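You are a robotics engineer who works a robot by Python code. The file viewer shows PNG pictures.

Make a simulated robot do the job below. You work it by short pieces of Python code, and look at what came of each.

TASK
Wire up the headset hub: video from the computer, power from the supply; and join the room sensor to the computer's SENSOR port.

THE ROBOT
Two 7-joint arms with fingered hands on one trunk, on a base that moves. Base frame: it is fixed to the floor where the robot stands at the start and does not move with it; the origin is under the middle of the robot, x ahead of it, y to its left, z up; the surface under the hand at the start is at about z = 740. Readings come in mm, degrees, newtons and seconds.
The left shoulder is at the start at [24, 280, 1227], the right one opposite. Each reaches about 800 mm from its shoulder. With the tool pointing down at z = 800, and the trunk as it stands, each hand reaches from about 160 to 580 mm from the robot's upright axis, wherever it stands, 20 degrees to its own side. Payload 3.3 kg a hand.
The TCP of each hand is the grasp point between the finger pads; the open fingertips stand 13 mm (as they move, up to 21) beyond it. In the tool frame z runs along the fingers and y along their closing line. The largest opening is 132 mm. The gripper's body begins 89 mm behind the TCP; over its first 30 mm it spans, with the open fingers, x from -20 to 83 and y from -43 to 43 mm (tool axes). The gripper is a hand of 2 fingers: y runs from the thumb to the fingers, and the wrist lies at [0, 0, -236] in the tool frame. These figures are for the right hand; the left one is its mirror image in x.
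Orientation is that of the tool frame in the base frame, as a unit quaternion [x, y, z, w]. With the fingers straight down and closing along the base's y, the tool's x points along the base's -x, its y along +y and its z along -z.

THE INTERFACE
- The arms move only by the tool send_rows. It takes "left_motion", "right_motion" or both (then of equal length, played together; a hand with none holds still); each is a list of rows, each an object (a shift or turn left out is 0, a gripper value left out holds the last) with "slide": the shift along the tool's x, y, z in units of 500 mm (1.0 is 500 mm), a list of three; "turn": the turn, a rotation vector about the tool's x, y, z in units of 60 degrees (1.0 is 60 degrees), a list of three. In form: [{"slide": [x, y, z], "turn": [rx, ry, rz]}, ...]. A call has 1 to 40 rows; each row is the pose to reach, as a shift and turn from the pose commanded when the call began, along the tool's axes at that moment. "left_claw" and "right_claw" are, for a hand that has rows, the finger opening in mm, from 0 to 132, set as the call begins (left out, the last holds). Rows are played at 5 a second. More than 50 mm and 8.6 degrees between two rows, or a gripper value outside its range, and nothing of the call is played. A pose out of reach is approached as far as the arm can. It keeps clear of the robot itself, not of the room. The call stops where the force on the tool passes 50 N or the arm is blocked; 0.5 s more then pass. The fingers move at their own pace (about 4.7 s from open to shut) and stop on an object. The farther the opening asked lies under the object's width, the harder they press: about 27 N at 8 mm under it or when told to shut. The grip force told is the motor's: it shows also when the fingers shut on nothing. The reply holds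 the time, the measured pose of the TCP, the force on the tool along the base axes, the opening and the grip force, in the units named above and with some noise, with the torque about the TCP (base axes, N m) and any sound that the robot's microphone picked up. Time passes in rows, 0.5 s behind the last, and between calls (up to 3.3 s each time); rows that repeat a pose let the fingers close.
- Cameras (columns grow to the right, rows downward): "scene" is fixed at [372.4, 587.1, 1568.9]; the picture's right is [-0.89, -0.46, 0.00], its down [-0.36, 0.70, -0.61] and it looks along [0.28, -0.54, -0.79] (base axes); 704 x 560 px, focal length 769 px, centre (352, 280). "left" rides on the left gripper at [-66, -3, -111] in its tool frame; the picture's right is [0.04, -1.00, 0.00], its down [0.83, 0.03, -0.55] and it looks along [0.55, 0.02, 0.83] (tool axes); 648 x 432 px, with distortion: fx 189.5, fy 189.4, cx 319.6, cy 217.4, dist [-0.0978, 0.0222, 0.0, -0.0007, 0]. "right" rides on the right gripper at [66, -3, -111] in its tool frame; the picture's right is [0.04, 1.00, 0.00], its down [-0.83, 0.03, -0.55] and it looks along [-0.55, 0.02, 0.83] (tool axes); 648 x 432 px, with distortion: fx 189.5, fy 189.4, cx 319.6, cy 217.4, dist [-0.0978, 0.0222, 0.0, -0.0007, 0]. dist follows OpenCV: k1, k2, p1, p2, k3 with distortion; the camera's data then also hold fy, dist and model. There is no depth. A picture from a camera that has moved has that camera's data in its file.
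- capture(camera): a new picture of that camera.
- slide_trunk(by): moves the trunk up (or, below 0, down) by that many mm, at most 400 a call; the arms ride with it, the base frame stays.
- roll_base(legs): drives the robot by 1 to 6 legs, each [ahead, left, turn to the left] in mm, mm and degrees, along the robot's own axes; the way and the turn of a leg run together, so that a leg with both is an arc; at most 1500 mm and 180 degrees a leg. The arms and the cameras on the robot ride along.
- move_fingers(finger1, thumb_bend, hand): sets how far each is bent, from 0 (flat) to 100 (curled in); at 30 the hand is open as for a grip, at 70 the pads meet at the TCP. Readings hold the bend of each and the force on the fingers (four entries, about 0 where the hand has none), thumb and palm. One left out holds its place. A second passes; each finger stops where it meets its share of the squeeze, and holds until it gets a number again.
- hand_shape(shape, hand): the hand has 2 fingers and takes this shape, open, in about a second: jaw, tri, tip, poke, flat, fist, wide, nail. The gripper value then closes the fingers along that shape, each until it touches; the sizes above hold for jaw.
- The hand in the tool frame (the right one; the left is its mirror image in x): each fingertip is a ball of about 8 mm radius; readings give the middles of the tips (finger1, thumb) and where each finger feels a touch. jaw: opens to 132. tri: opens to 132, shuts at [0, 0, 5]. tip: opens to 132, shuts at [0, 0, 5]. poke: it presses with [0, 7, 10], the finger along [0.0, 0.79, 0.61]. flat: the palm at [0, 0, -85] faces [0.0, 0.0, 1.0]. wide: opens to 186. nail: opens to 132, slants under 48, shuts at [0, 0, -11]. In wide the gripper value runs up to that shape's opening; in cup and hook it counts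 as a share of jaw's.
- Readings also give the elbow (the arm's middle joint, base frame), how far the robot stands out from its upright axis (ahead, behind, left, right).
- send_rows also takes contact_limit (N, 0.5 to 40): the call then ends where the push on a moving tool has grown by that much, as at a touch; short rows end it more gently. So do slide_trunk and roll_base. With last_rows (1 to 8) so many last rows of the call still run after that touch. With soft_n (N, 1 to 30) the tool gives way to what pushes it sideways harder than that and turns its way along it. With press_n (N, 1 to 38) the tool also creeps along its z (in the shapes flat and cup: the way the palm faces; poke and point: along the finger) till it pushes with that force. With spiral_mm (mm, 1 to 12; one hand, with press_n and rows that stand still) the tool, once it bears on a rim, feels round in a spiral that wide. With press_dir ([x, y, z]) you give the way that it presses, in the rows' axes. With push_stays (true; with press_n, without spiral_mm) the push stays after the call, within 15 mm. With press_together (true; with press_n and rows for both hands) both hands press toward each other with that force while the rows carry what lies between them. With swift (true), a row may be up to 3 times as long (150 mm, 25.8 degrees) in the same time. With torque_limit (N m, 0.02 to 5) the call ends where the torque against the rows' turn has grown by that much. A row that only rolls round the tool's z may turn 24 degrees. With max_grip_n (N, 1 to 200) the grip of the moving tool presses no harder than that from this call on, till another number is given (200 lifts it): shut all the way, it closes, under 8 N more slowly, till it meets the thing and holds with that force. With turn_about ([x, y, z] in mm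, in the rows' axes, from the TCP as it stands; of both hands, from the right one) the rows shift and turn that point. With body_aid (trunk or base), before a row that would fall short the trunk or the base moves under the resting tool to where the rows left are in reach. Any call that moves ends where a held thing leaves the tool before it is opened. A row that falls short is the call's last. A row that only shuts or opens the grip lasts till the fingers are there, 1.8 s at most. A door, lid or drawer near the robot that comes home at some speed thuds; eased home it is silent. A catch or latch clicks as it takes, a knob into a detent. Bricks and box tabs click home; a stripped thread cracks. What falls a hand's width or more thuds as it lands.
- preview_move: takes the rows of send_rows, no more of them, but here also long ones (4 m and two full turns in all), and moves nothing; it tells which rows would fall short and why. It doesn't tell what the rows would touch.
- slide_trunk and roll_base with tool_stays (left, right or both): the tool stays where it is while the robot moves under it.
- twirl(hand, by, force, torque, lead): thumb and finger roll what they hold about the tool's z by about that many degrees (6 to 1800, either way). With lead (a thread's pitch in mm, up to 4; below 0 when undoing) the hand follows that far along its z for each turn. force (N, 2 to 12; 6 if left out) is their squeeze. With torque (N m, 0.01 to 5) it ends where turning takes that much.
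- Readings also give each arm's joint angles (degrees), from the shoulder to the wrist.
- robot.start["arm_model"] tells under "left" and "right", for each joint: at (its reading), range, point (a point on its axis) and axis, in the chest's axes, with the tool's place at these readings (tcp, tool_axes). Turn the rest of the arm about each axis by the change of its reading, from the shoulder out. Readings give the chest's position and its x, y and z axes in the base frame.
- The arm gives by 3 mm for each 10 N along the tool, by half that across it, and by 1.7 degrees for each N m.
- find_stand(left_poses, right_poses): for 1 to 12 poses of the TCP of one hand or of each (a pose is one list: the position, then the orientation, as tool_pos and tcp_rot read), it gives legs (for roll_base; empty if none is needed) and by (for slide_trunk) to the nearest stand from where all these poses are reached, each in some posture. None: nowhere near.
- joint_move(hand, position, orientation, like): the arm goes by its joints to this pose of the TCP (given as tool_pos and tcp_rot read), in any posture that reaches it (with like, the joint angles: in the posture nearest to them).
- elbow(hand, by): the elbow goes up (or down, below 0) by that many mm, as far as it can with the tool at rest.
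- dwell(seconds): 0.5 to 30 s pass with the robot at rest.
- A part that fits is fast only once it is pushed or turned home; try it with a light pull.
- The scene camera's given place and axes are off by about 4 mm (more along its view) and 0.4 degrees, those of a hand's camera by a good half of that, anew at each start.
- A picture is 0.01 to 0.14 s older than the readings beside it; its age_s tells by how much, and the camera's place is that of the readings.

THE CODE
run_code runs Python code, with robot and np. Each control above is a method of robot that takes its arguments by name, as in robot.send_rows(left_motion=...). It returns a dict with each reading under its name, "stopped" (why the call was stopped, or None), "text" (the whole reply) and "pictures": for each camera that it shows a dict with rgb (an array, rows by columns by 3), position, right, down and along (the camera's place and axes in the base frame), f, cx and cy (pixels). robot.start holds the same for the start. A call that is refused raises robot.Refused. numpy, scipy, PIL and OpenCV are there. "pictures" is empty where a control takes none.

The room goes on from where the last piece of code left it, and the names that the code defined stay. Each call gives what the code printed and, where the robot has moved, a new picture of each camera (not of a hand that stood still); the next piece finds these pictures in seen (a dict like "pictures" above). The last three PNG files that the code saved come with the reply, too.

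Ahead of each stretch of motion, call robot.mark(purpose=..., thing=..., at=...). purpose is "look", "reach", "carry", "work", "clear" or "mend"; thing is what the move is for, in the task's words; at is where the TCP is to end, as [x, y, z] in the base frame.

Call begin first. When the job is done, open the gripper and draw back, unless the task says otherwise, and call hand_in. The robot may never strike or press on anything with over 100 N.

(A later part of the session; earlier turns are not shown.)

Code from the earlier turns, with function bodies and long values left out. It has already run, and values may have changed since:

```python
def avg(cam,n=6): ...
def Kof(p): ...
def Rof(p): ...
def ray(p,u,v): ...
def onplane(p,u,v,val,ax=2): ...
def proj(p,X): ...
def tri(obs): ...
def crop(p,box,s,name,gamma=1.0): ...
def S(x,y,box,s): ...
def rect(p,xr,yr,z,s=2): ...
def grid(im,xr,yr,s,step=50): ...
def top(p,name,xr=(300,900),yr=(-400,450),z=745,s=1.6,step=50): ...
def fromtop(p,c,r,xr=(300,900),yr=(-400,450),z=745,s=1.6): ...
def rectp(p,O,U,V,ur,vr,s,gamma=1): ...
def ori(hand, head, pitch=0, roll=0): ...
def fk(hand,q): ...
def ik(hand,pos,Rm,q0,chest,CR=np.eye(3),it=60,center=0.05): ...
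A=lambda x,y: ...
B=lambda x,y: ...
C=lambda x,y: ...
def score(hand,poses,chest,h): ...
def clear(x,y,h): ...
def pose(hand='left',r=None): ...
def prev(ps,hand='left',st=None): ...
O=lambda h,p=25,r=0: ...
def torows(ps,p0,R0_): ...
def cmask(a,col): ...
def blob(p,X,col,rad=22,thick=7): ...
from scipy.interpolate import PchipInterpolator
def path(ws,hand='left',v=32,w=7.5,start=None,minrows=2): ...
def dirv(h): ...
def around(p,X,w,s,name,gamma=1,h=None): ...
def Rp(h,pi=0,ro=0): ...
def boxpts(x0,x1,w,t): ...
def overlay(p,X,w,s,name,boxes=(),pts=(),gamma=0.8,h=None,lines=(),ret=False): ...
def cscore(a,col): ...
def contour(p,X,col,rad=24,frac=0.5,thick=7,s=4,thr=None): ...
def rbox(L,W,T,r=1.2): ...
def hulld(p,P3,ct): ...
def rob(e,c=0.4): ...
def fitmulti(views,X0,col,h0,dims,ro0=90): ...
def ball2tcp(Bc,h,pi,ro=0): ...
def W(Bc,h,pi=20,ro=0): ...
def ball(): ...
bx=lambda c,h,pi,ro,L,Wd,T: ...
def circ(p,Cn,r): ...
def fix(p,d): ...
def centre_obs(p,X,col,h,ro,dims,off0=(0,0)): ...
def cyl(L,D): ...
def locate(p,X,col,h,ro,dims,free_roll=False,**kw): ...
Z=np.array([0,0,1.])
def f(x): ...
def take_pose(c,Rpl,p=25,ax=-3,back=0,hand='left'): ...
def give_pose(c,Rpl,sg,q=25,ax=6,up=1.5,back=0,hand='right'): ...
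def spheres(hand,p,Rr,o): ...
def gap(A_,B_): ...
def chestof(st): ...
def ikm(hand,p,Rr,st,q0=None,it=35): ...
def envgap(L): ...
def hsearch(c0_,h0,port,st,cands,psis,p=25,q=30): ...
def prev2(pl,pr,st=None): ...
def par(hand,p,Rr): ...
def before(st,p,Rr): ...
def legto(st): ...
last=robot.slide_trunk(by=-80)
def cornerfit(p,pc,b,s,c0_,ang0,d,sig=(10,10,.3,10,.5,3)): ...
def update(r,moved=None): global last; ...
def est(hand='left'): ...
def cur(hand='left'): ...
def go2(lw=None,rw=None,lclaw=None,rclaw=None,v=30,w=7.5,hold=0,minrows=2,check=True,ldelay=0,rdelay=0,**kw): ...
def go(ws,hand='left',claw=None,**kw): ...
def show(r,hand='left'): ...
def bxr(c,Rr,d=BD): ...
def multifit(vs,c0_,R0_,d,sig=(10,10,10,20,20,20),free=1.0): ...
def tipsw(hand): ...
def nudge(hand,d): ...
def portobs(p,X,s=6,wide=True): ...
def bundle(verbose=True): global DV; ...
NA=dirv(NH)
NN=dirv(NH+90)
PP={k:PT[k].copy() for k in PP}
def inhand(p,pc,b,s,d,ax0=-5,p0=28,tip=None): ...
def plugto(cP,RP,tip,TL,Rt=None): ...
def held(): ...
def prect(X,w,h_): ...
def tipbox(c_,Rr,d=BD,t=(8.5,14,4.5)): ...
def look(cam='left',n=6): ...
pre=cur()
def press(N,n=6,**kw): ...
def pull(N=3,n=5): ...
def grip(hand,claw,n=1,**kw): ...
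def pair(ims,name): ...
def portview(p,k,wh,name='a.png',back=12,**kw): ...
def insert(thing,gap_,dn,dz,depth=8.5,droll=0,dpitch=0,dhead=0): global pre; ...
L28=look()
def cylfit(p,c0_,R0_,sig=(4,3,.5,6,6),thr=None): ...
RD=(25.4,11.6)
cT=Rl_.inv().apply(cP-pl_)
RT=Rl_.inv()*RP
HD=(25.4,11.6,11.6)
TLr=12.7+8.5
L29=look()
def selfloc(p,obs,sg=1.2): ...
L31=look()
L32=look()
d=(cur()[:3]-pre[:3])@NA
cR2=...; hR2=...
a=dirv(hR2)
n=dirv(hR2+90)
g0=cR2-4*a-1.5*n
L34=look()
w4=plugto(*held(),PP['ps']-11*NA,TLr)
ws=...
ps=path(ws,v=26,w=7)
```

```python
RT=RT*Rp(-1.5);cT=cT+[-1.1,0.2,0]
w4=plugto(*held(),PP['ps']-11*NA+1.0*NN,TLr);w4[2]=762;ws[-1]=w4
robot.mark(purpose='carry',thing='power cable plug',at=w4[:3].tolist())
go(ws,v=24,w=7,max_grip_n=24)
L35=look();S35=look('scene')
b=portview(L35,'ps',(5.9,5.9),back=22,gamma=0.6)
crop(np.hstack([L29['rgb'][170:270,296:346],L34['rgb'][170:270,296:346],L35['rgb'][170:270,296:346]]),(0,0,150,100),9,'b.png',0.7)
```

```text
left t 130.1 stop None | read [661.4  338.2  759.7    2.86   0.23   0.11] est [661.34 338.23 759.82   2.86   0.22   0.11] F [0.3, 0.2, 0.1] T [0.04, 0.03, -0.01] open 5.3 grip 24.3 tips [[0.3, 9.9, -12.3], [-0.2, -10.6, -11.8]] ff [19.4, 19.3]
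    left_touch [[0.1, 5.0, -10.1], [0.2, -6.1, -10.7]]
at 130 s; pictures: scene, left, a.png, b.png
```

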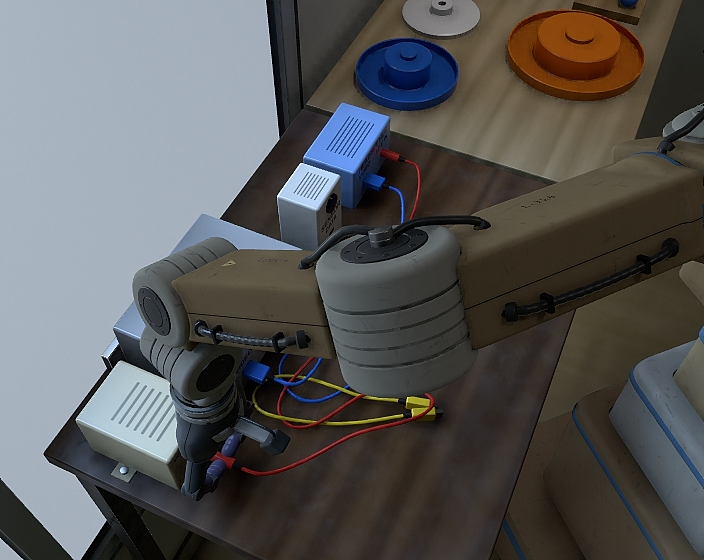

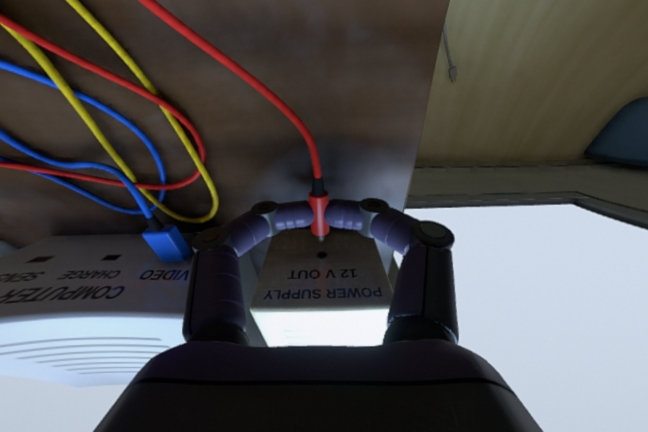

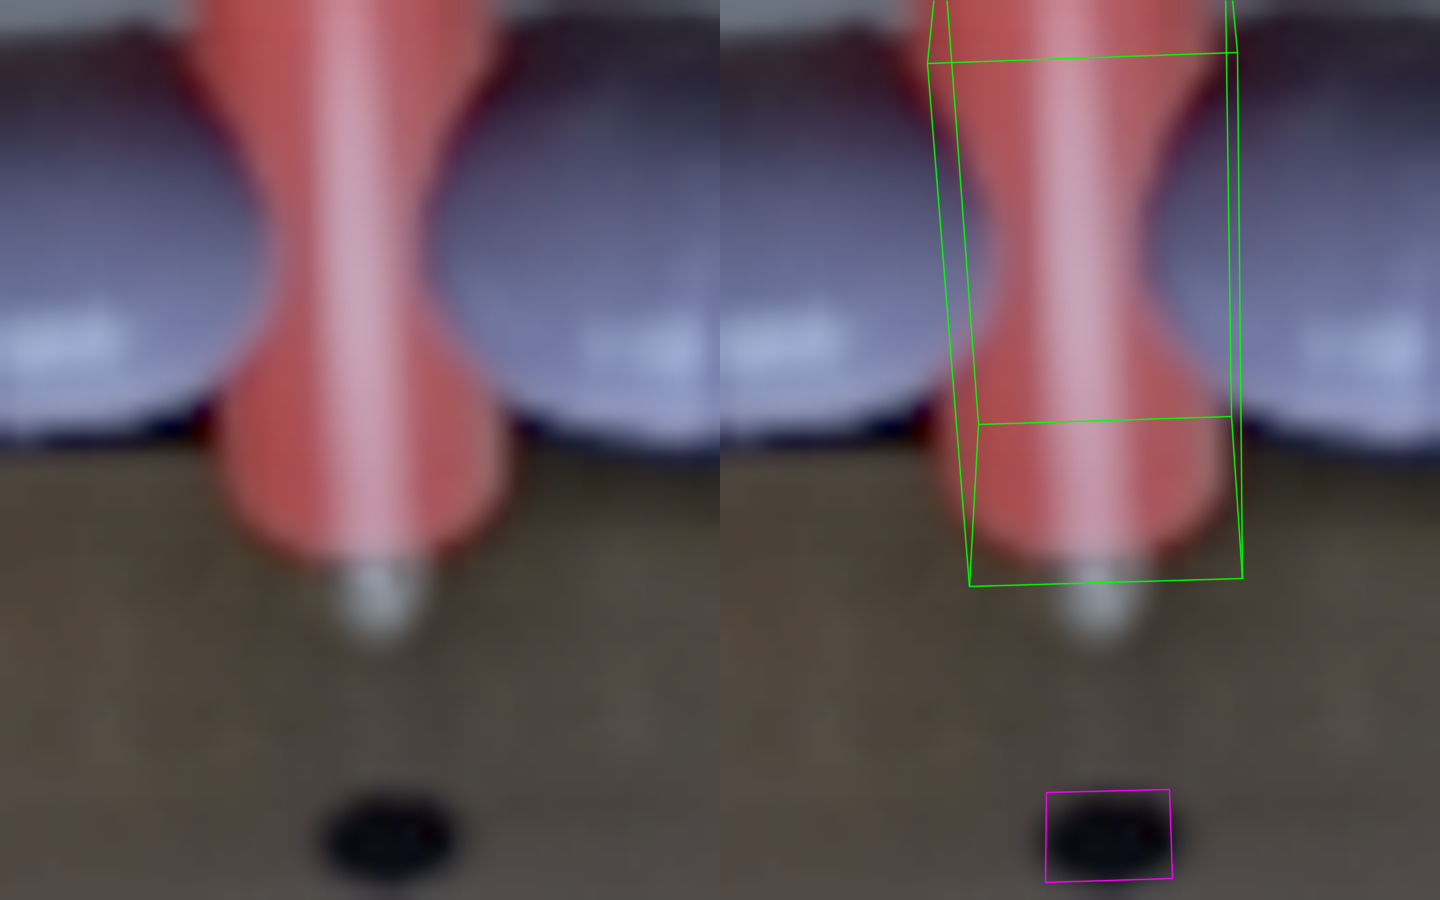

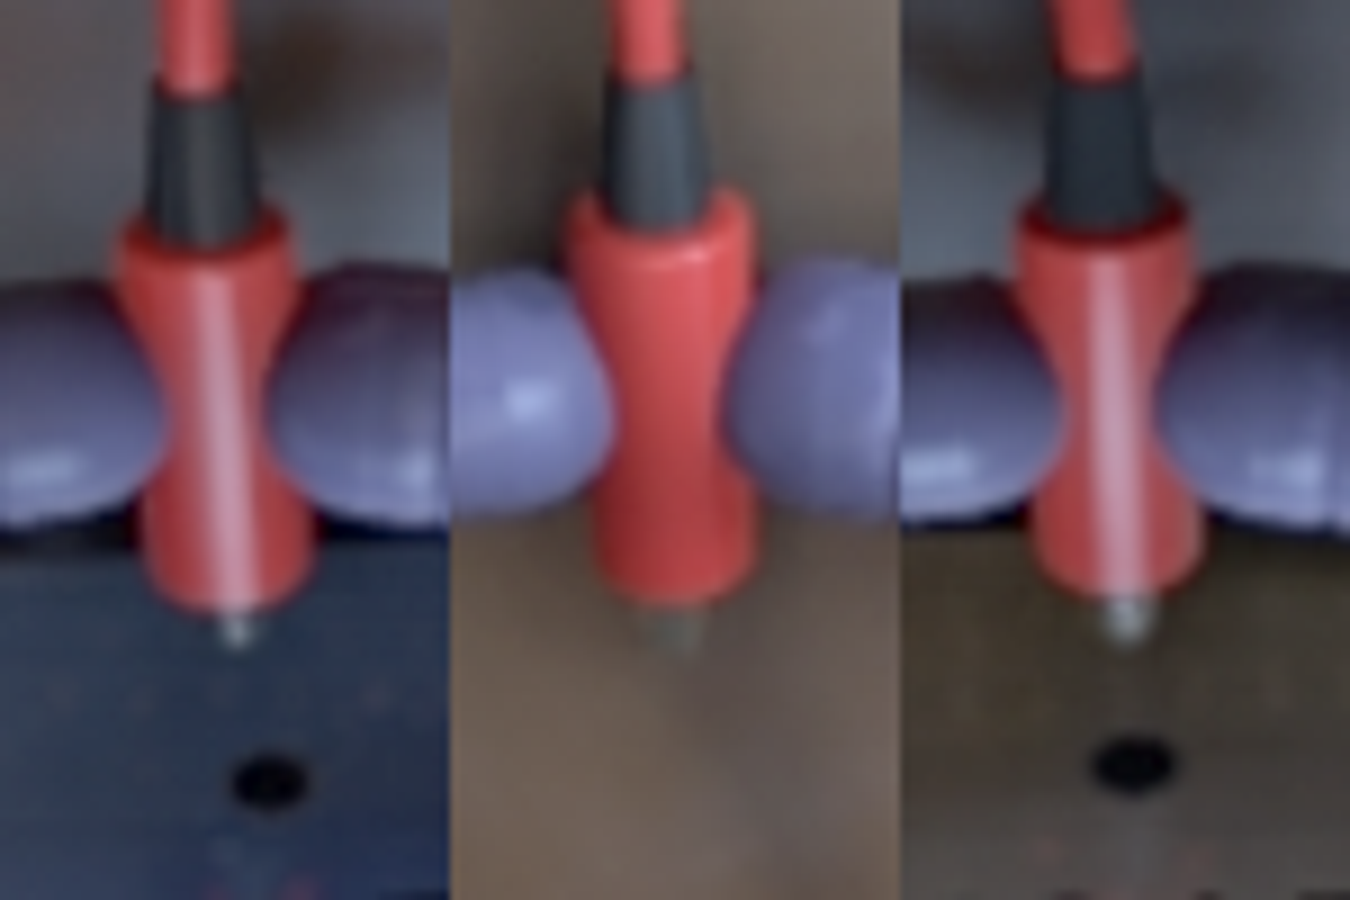

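```python
R35=look('right')
crop(S35,(235,350,475,490),6,'a.png',0.7)
overlay(R35,[540,150,750],50,14,'b.png',h=25,gamma=0.6)
ob=[]
for k in ('ps','pc_charge','pc_sensor'):
    Xo,sz,vis=portobs(L35,PP[k],wide=k!='ps');print(k,(Xo-PP[k])@np.array([NN,Z]).T,sz);ob.append((PP[k],proj(L35,Xo)[0]))
dx=selfloc(L35,ob);print(L35['given']-L35['raw']['position'])
```

```text
b.png (356, 229, 456, 279) 14
ps [0.13 0.22] (np.float64(5.937336632369509), np.float64(5.536101859752397))
pc_charge [2.44 0.99] (np.float64(12.808722800344386), np.float64(5.703912030379908))
pc_sensor [2.54 1.  ] (np.float64(13.057700306034159), np.float64(5.801286359620723))
selfloc [-0.59 -0.19  0.27  0.05  0.02 -0.09] [ 0.2  0.2 -0.7 -0.3  0.3 -0.1 -0.5 -0.2  0.2  0.2  0.1 -0.4]
[-1.36  1.41 -0.47]
at 130 s; pictures: a.png, b.png
```

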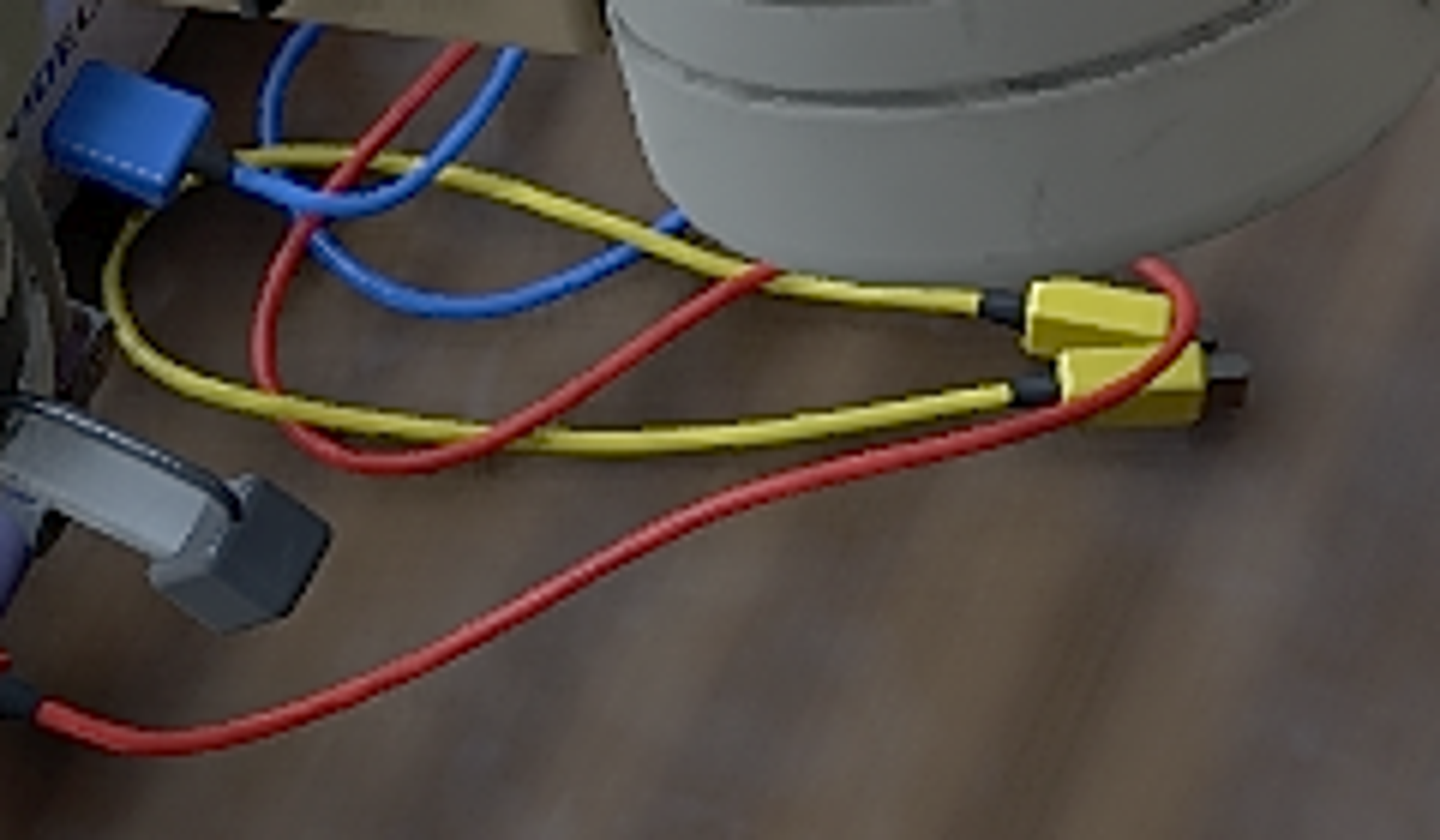

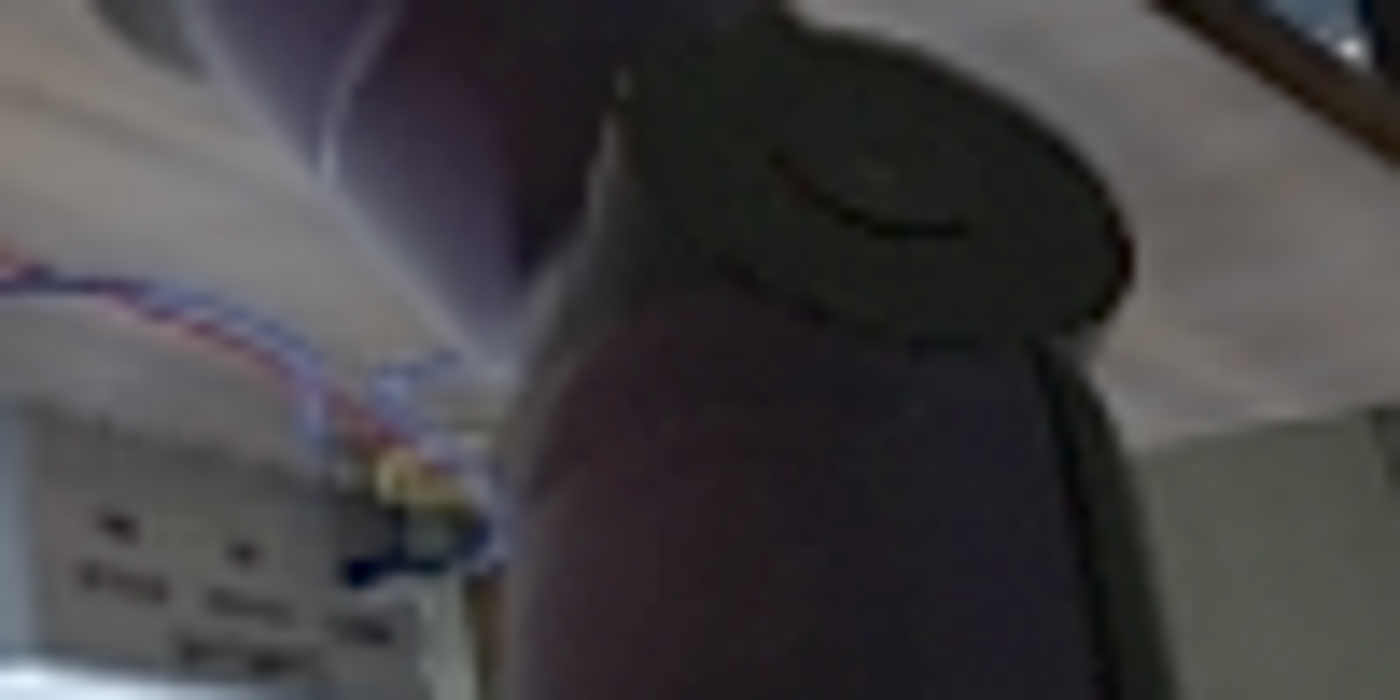

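```python
d=insert('power cable plug',11,0.5,2.6,depth=8)
L36=look();b=portview(L36,'ps',(5.9,5.9),back=10,gamma=0.6,name='b.png')
if d>2.5:
    press(18,5)
    L36=look();b=portview(L36,'ps',(5.9,5.9),back=10,gamma=0.6)
```

```text
left t 132.4 stop stopped in row 9 (left hand): the force on the tool changed by as much as was asked; the commanded pose now lies on the row's line, as far along as the tool got | read [675.3  340.2  764.1    2.86   0.23   0.22] est [675.16 340.18 764.06   2.86   0.23   0.22] F [-2.5, 0.4, 0.3] T [0.04, -0.07, 0.04] open 5.2 grip 24.2 tips [[0.3, 9.9, -12.3], [-0.2, -10.6, -11.8]] ff [20.3, 20.2]
    left_touch [[0.5, 5.5, -10.1], [-0.4, -6.2, -10.3]]
    stopped in row 9 (left hand) the force on the tool changed by as much as was asked; the commanded pose now lies on the row's line, as far along as the tool got
in by 2.9046685726910315
left t 133.9 stop None | read [679.4  339.8  764.7    2.98   0.12   0.23] est [679.36 339.8  764.69   2.98   0.12   0.23] F [-12.8, -1.6, 2.8] T [0.03, -0.19, 0.0] open 5.3 grip 24.0 tips [[0.3, 9.9, -12.3], [-0.2, -10.6, -11.8]] ff [21.2, 20.1]
    left_mean force [-10.61, -1.03, 1.98]
    left_touch [[-0.1, 4.5, -10.1], [-0.4, -6.2, -11.5]]
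    heard snap
went [7.08 0.15 2.27]
at 134 s; pictures: scene, left, b.png, a.png
```

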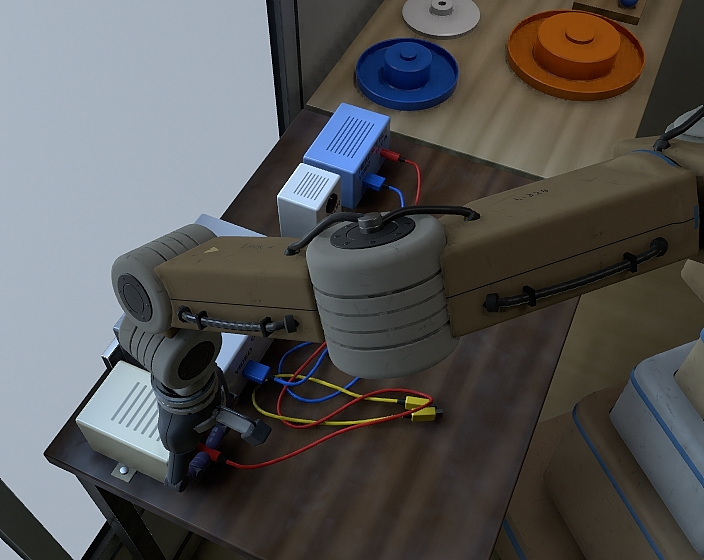

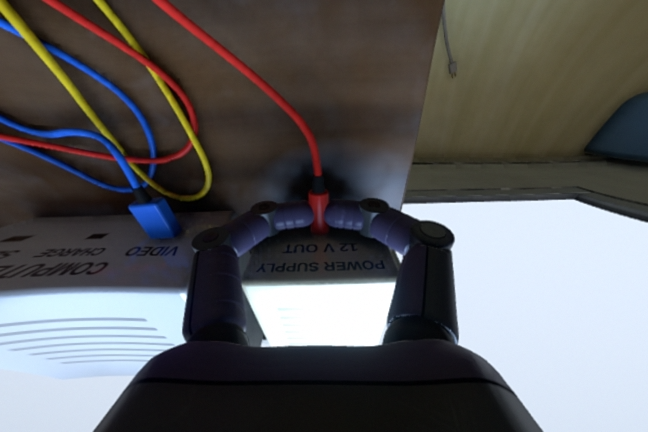

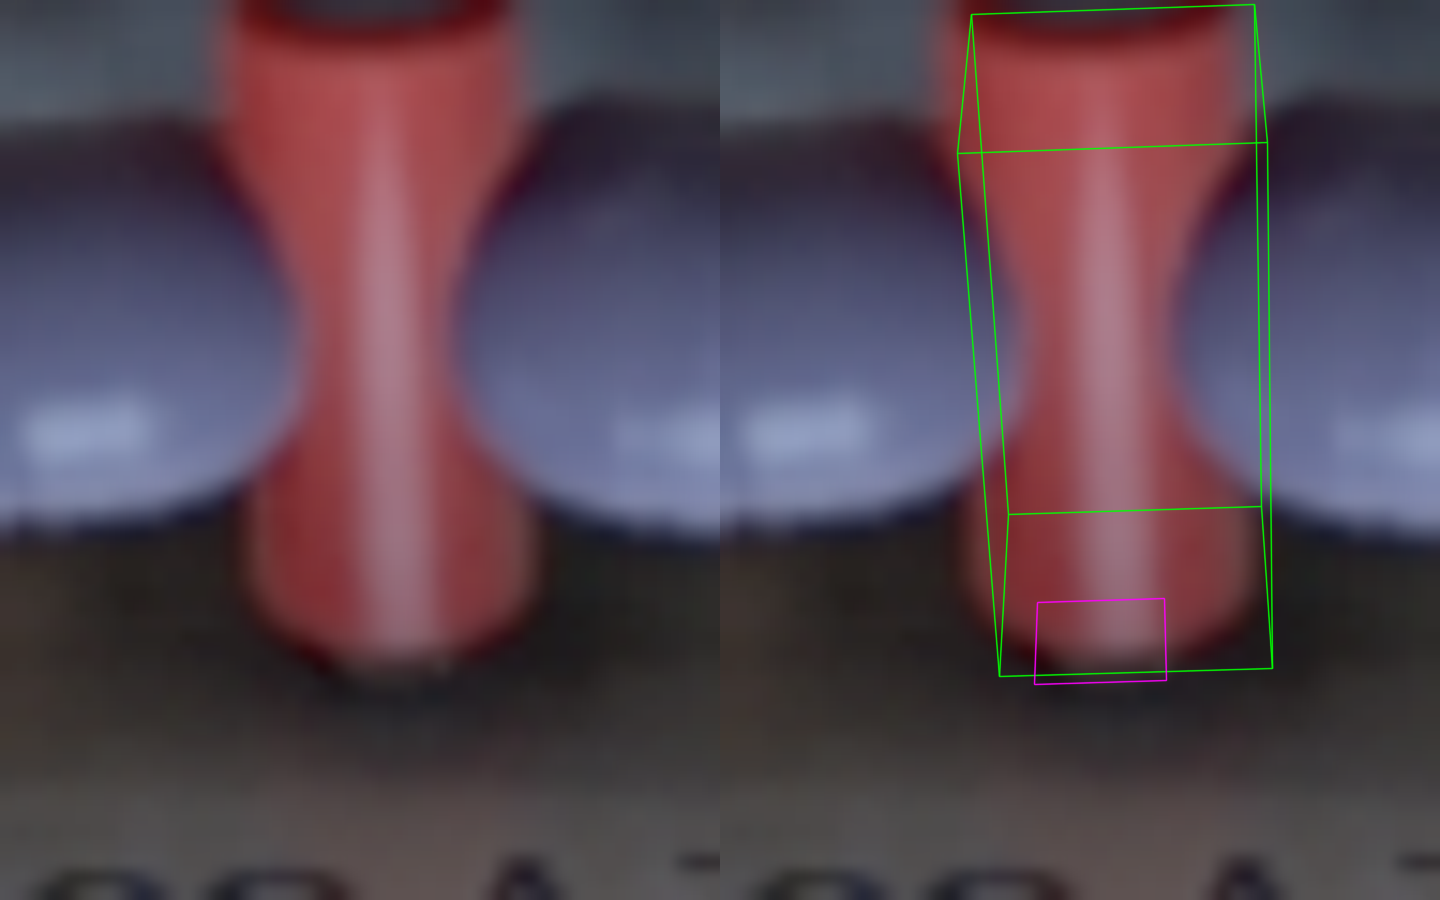

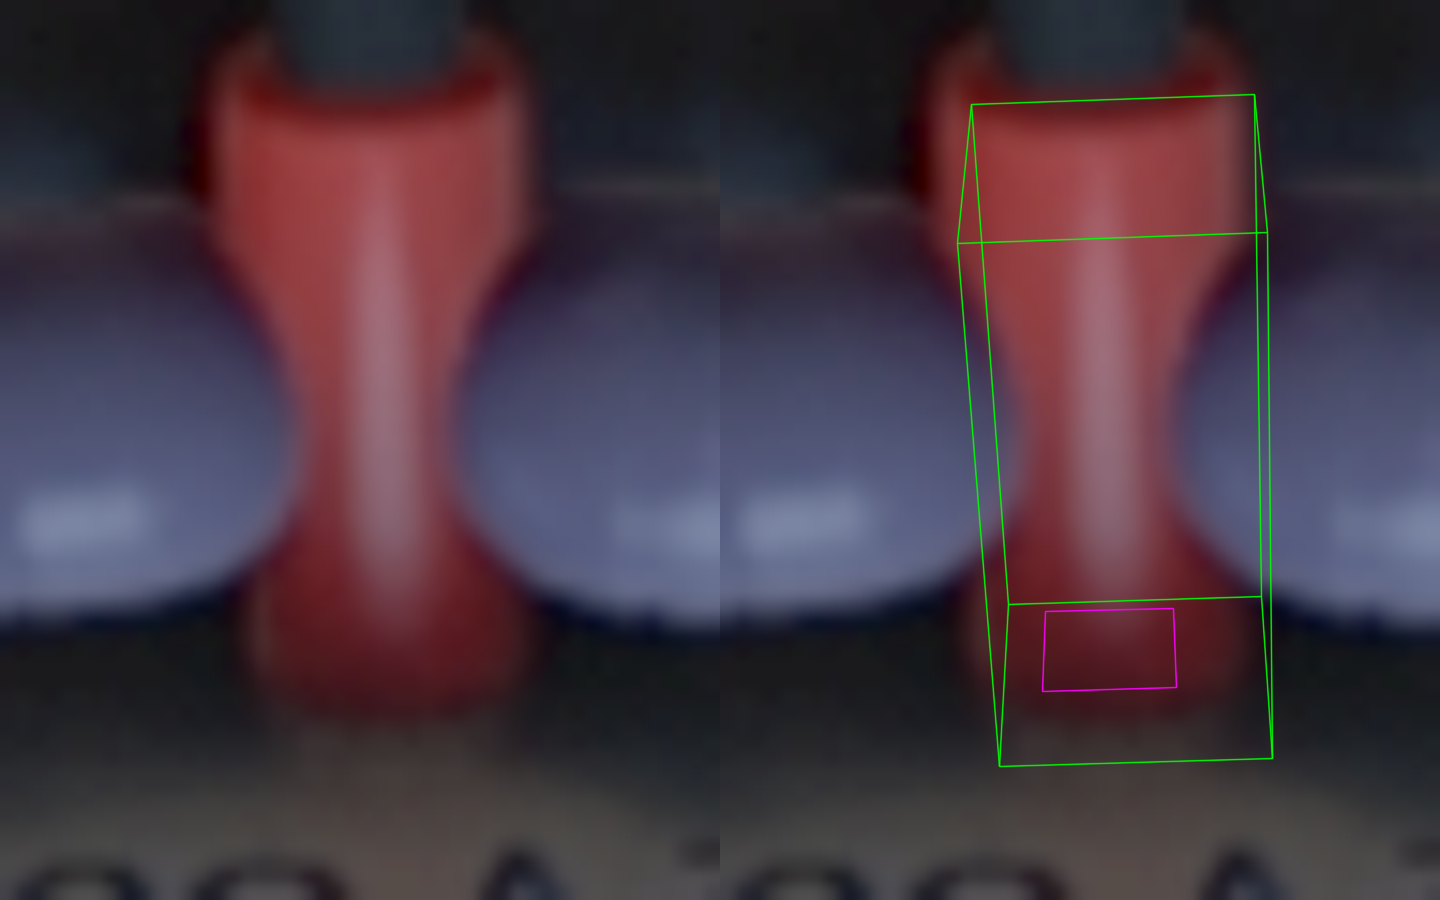

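```python
robot.mark(purpose='work',thing='power cable plug',at=cur()[:3].tolist())
pull(2)
S37=look('scene');L37=look()
top(S37,'a.png',xr=(430,720),yr=(40,400),z=746,s=3.6,step=25)
crop(S37,(320,360,460,450),10,'b.png',0.7)
```

```text
left t 135.3 stop None | read [679.   340.3  764.8    2.86   0.58   0.1 ] est [679.   340.3  764.8    2.87   0.57   0.1 ] F [4.3, 2.1, 1.2] T [-0.02, 0.03, 0.01] open 5.3 grip 23.8 tips [[0.3, 9.9, -12.3], [-0.2, -10.6, -11.8]] ff [20.0, 21.4]
    left_mean force [2.41, 1.44, 2.42]
    left_touch [[-0.4, 4.8, -10.3], [-0.3, -6.0, -10.7]]
went [6.75 0.66 2.38]
at 135 s; pictures: scene, a.png, b.png
```

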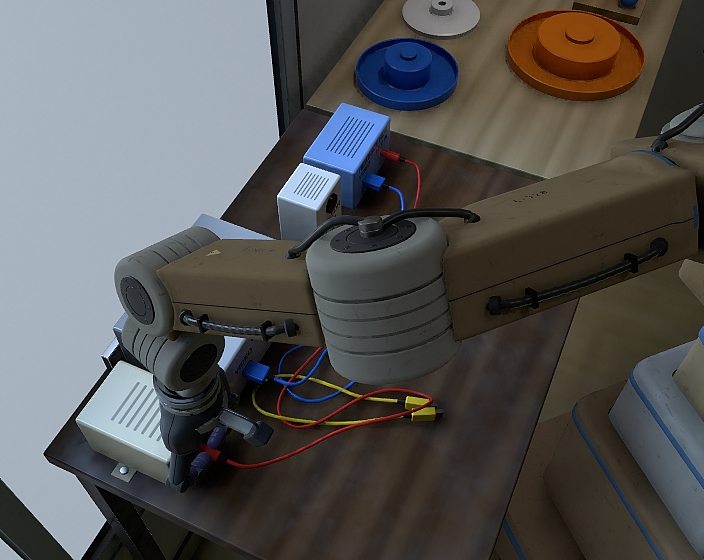

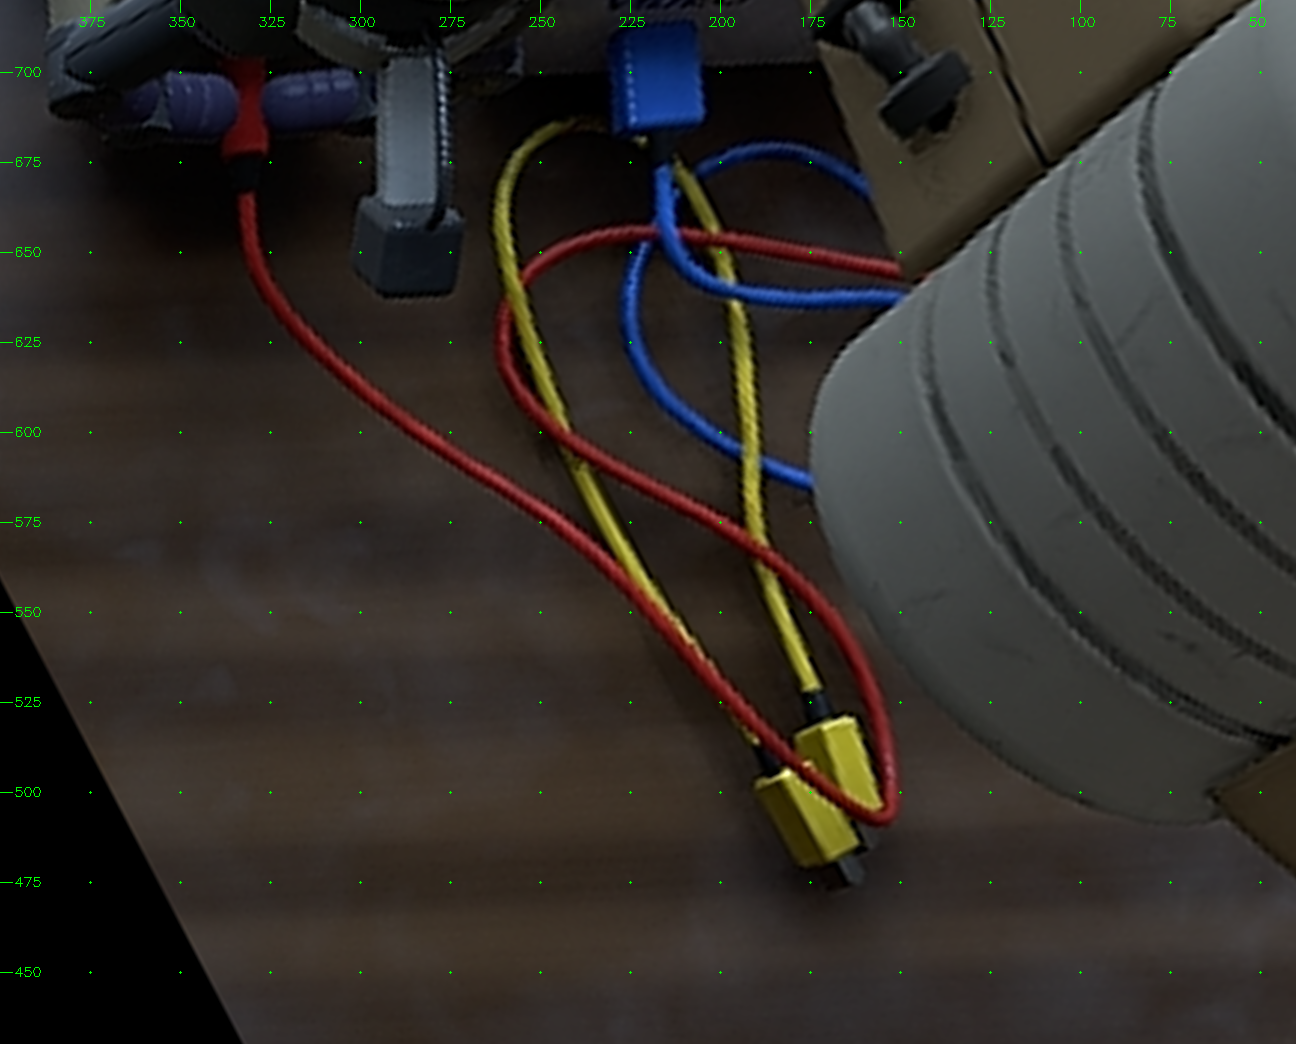

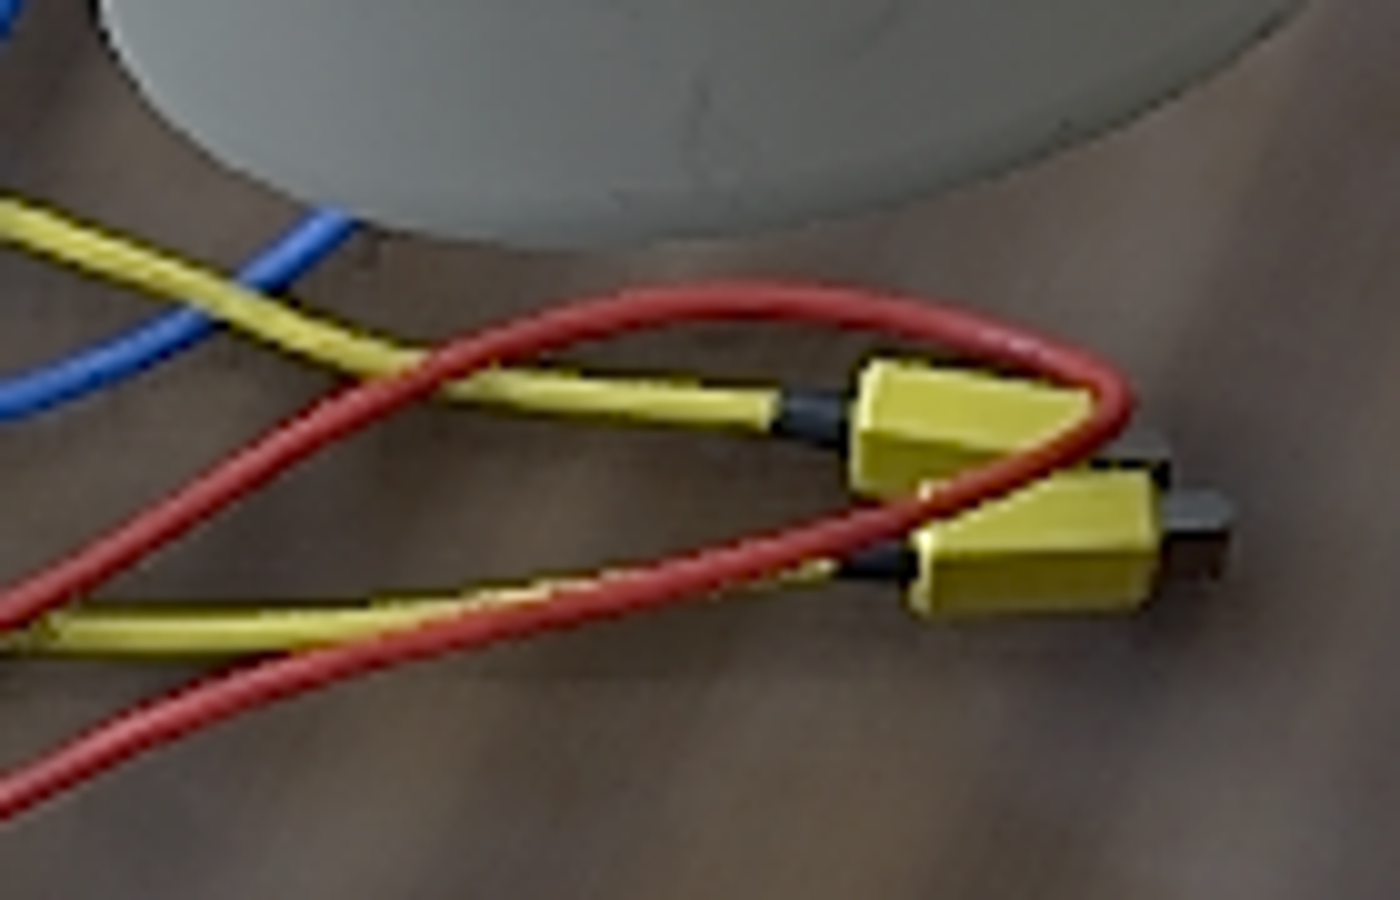

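```python
for hd in (-110,-135):
    w3=np.r_[525,222,812,hd,0,0]
    ws=[nudge('left',-5*NA+25*Z),np.r_[610,295,820,hd/2,0,0],w3]
    print(hd,prev(path(ws)[::2]+[(w3[:3]-50*Z,O(hd,0)),(np.array([505,280,810]),O(hd-20,0)),(np.array([500,345,755]),O(hd-35,0))]).split('\n')[0])
robot.mark(purpose='mend',thing='power cable',at=w3[:3].tolist())
go(ws,claw=26,ldelay=3,v=22,w=7.5)
L38=look();S38=look('scene');R38=look('right')
crop(L38,(220,60,420,260),6,'a.png',0.7)
```

```text
-110 every row is in reach
-135 every row is in reach
left t 142.0 stop None | read [ 521.3   222.6   811.7  -135.33    0.44   -0.43] est [ 521.69  222.54  811.73 -135.3     0.4    -0.38] F [0.0, 0.0, -0.3] T [-0.02, 0.0, -0.01] open 25.7 grip 0.1 tips [[-0.1, 20.8, -11.7], [0.3, -21.3, -11.5]] ff [0.0, 0.0]
at 142 s; pictures: scene, left, a.png
```

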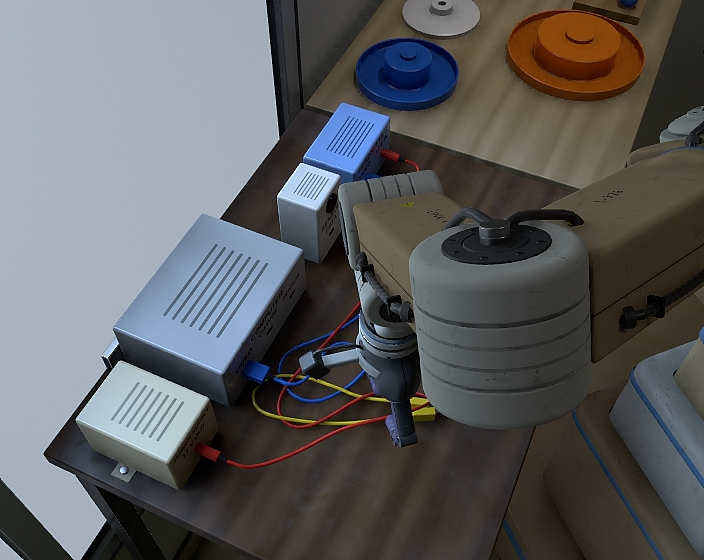

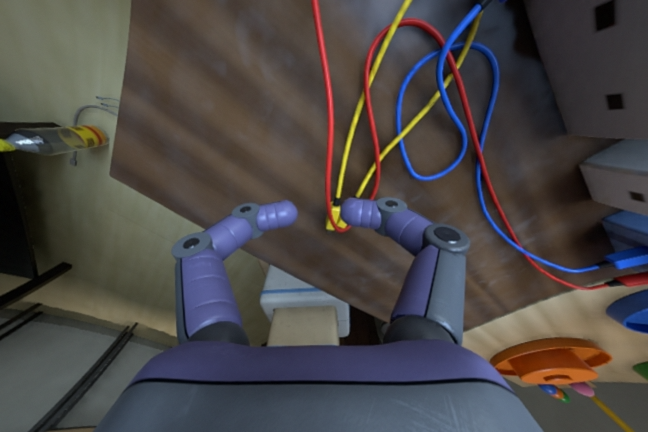

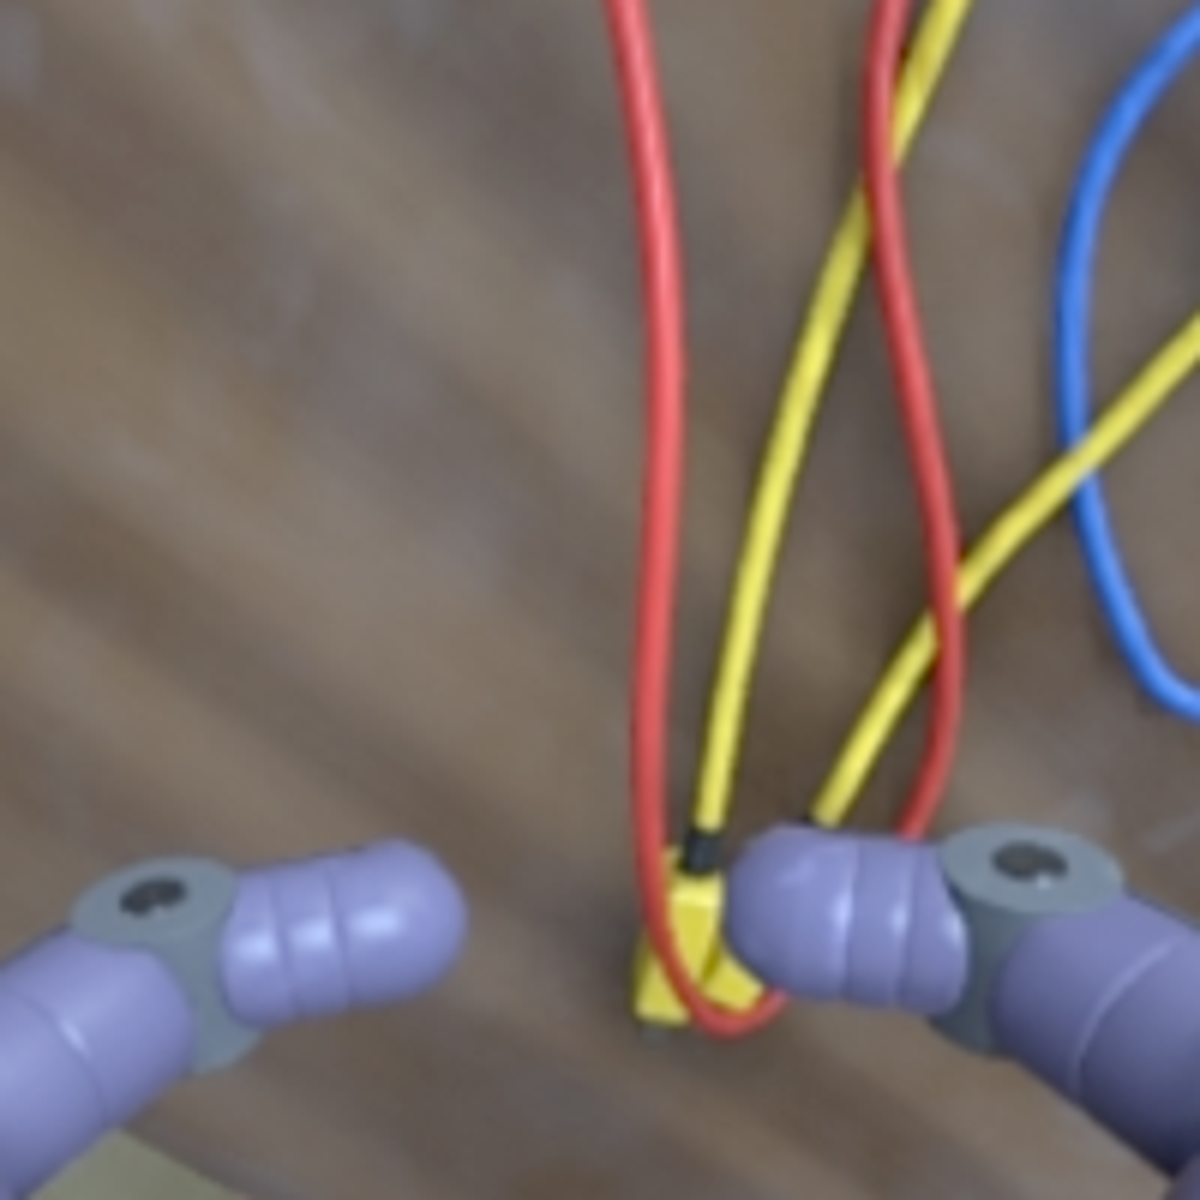

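```python
def curve3d(p,uvs,q,poly,zr=(740,830)):
    poly=np.array(poly);t=np.arange(len(poly));pp=PchipInterpolator(t,poly)(np.linspace(0,t[-1],600));out=[]
    for uv in uvs:
        zs=np.arange(*zr,.5);X=np.array([onplane(p,*uv,z) for z in zs]);d=np.linalg.norm(proj(q,X)[:,None]-pp[None],axis=2).min(1);out.append([*X[d.argmin()],d.min()])
    return np.array(out)
ft=lambda c,r:fromtop(S37,c,r,xr=(430,720),yr=(40,400),z=746,s=3.6)[1:]
up=[ft(*v) for v in ((290,325),(380,407),(470,465),(560,523),(620,574),(690,655),(750,722),(810,778),(860,812),(886,820))]
lo=[ft(*v) for v in ((886,820),(891,790),(882,730),(865,670),(830,610),(770,555),(660,490),(570,437))]
print(curve3d(L38,[S(*v,(220,60),6) for v in ((625,0),(655,200),(666,380),(658,560),(648,740),(652,880),(680,975),(730,1024))],S37,up))
print(curve3d(L38,[S(*v,(220,60),6) for v in ((780,997),(912,830),(948,700),(935,520),(900,330))],S37,lo))
```

```text
[[586.55 276.4  762.5    0.11]
 [574.11 260.06 767.     0.15]
 [560.95 245.81 771.5    0.12]
 [544.84 231.73 773.5    0.07]
 [525.86 215.3  773.5    0.07]
 [509.06 198.23 771.5    0.07]
 [496.52 179.34 765.5    0.12]
 [490.71 160.03 756.5    0.12]]
[[506.95 166.81 770.5    0.02]
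 [536.53 159.57 743.5    0.02]
 [556.62 177.03 749.     0.04]
 [573.12 201.38 750.5    0.06]
 [586.13 224.88 751.     0.13]]
at 142 s; pictures: none, as the robot has not moved
```

```python
w=np.r_[514,205.5,760,-134,0,0]
robot.mark(purpose='mend',thing='power cable',at=w[:3].tolist())
go([w],v=16,claw=18)
L39=look()
grip('left',0,max_grip_n=8)
L40=look()
crop(np.hstack([L39['rgb'][120:300,250:410],L40['rgb'][120:300,250:410]]),(0,0,320,180),4.5,'a.png',0.7)
ws=[np.r_[515,215,815,-138,0,0],np.r_[495,285,812,-160,0,0],np.r_[492,335,770,-176,0,0],np.r_[492,340,752,-178,0,0]]
print(prev(path(ws,v=18)))
```

```text
left t 143.5 stop None | read [ 514.9   203.9   760.1  -133.84   -0.      0.  ] est [ 514.46  204.68  760.05 -133.92   -0.      0.  ] F [-0.4, -0.2, -0.2] T [0.02, 0.0, 0.01] open 16.9 grip 0.0 tips [[0.7, 16.2, -11.2], [1.1, -17.4, -10.7]] ff [0.0, 0.0]
left t 144.8 stop None | read [ 515.    204.1   760.6  -133.84   -0.06    0.15] est [ 514.65  204.47  760.24 -133.89   -0.02    0.05] F [-1.0, 0.4, -0.1] T [0.02, 0.0, -0.05] open 0.5 grip 6.6 tips [[-0.7, 6.8, -8.7], [0.2, -6.8, -9.5]] ff [0.1, 0.0]
    left_mean force [-0.06, 0.04, -0.18]
every row is in reach
left fingertips at the last pose, as now bent (base frame): [[492.0, 347.0, 761.0], [492.0, 334.0, 762.0]]
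at 145 s; pictures: scene, left, a.png
```

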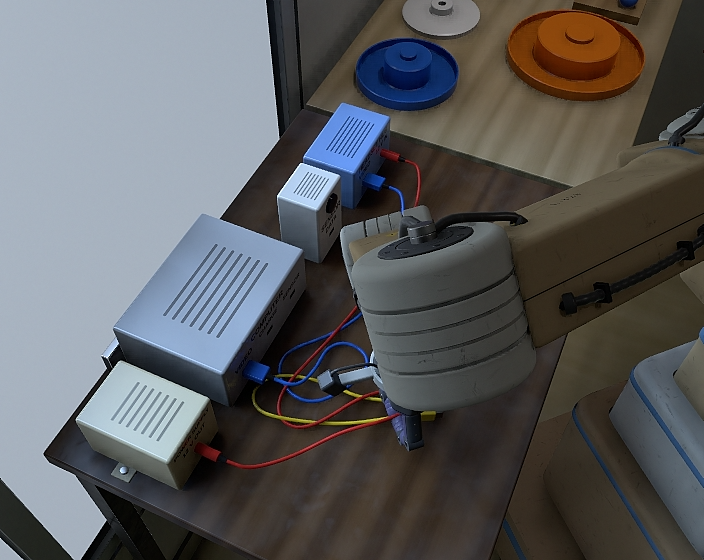

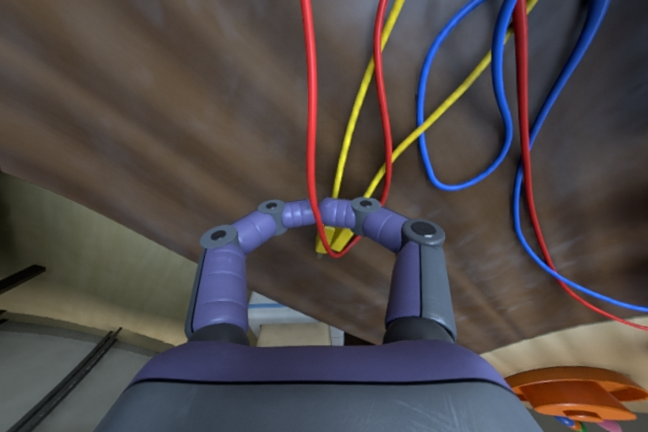

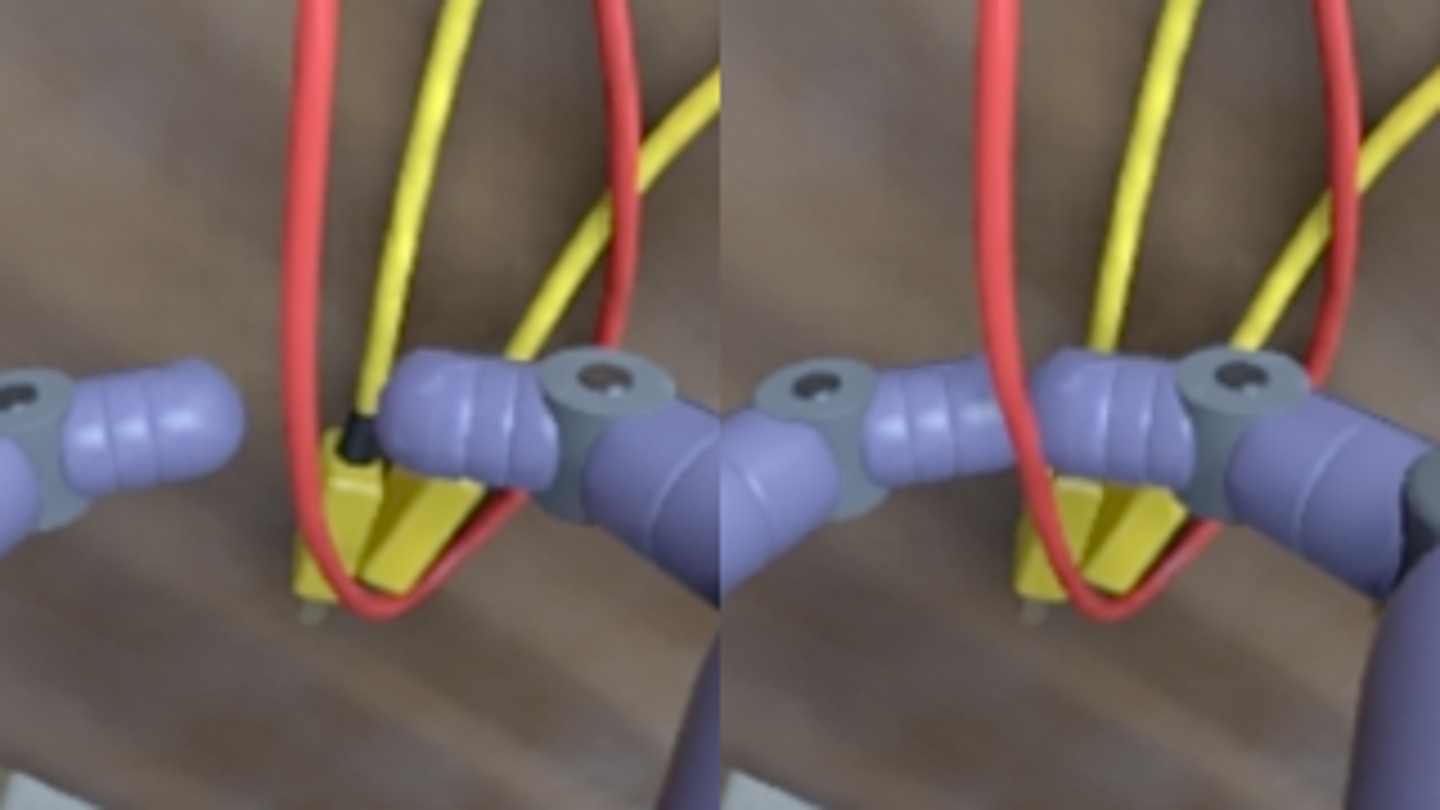

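```python
ws=[np.r_[506,212,838,-136,0,0],np.r_[482,280,832,-158,0,0],np.r_[470,332,790,-172,0,0],np.r_[468,338,750,-174,0,0]]
print(prev(path(ws,v=18)))
robot.mark(purpose='mend',thing='power cable',at=ws[-1][:3].tolist())
go(ws[:1],v=20)
L41=look();S41=look('scene')
crop(L41,(220,60,420,260),5,'a.png',0.7)
```

```text
every row is in reach
left fingertips at the last pose, as now bent (base frame): [[467.0, 345.0, 759.0], [469.0, 332.0, 760.0]]
left t 146.7 stop None | read [ 507.7   213.9   837.7  -135.95   -0.13    0.3 ] est [ 506.68  212.75  837.88 -135.98   -0.05    0.12] F [5.2, 3.1, -2.9] T [-0.07, 0.07, 0.03] open 0.5 grip 8.9 tips [[0.8, 4.8, -9.7], [-0.3, -7.1, -11.3]] ff [0.0, 0.0]
at 147 s; pictures: scene, left, a.png
```

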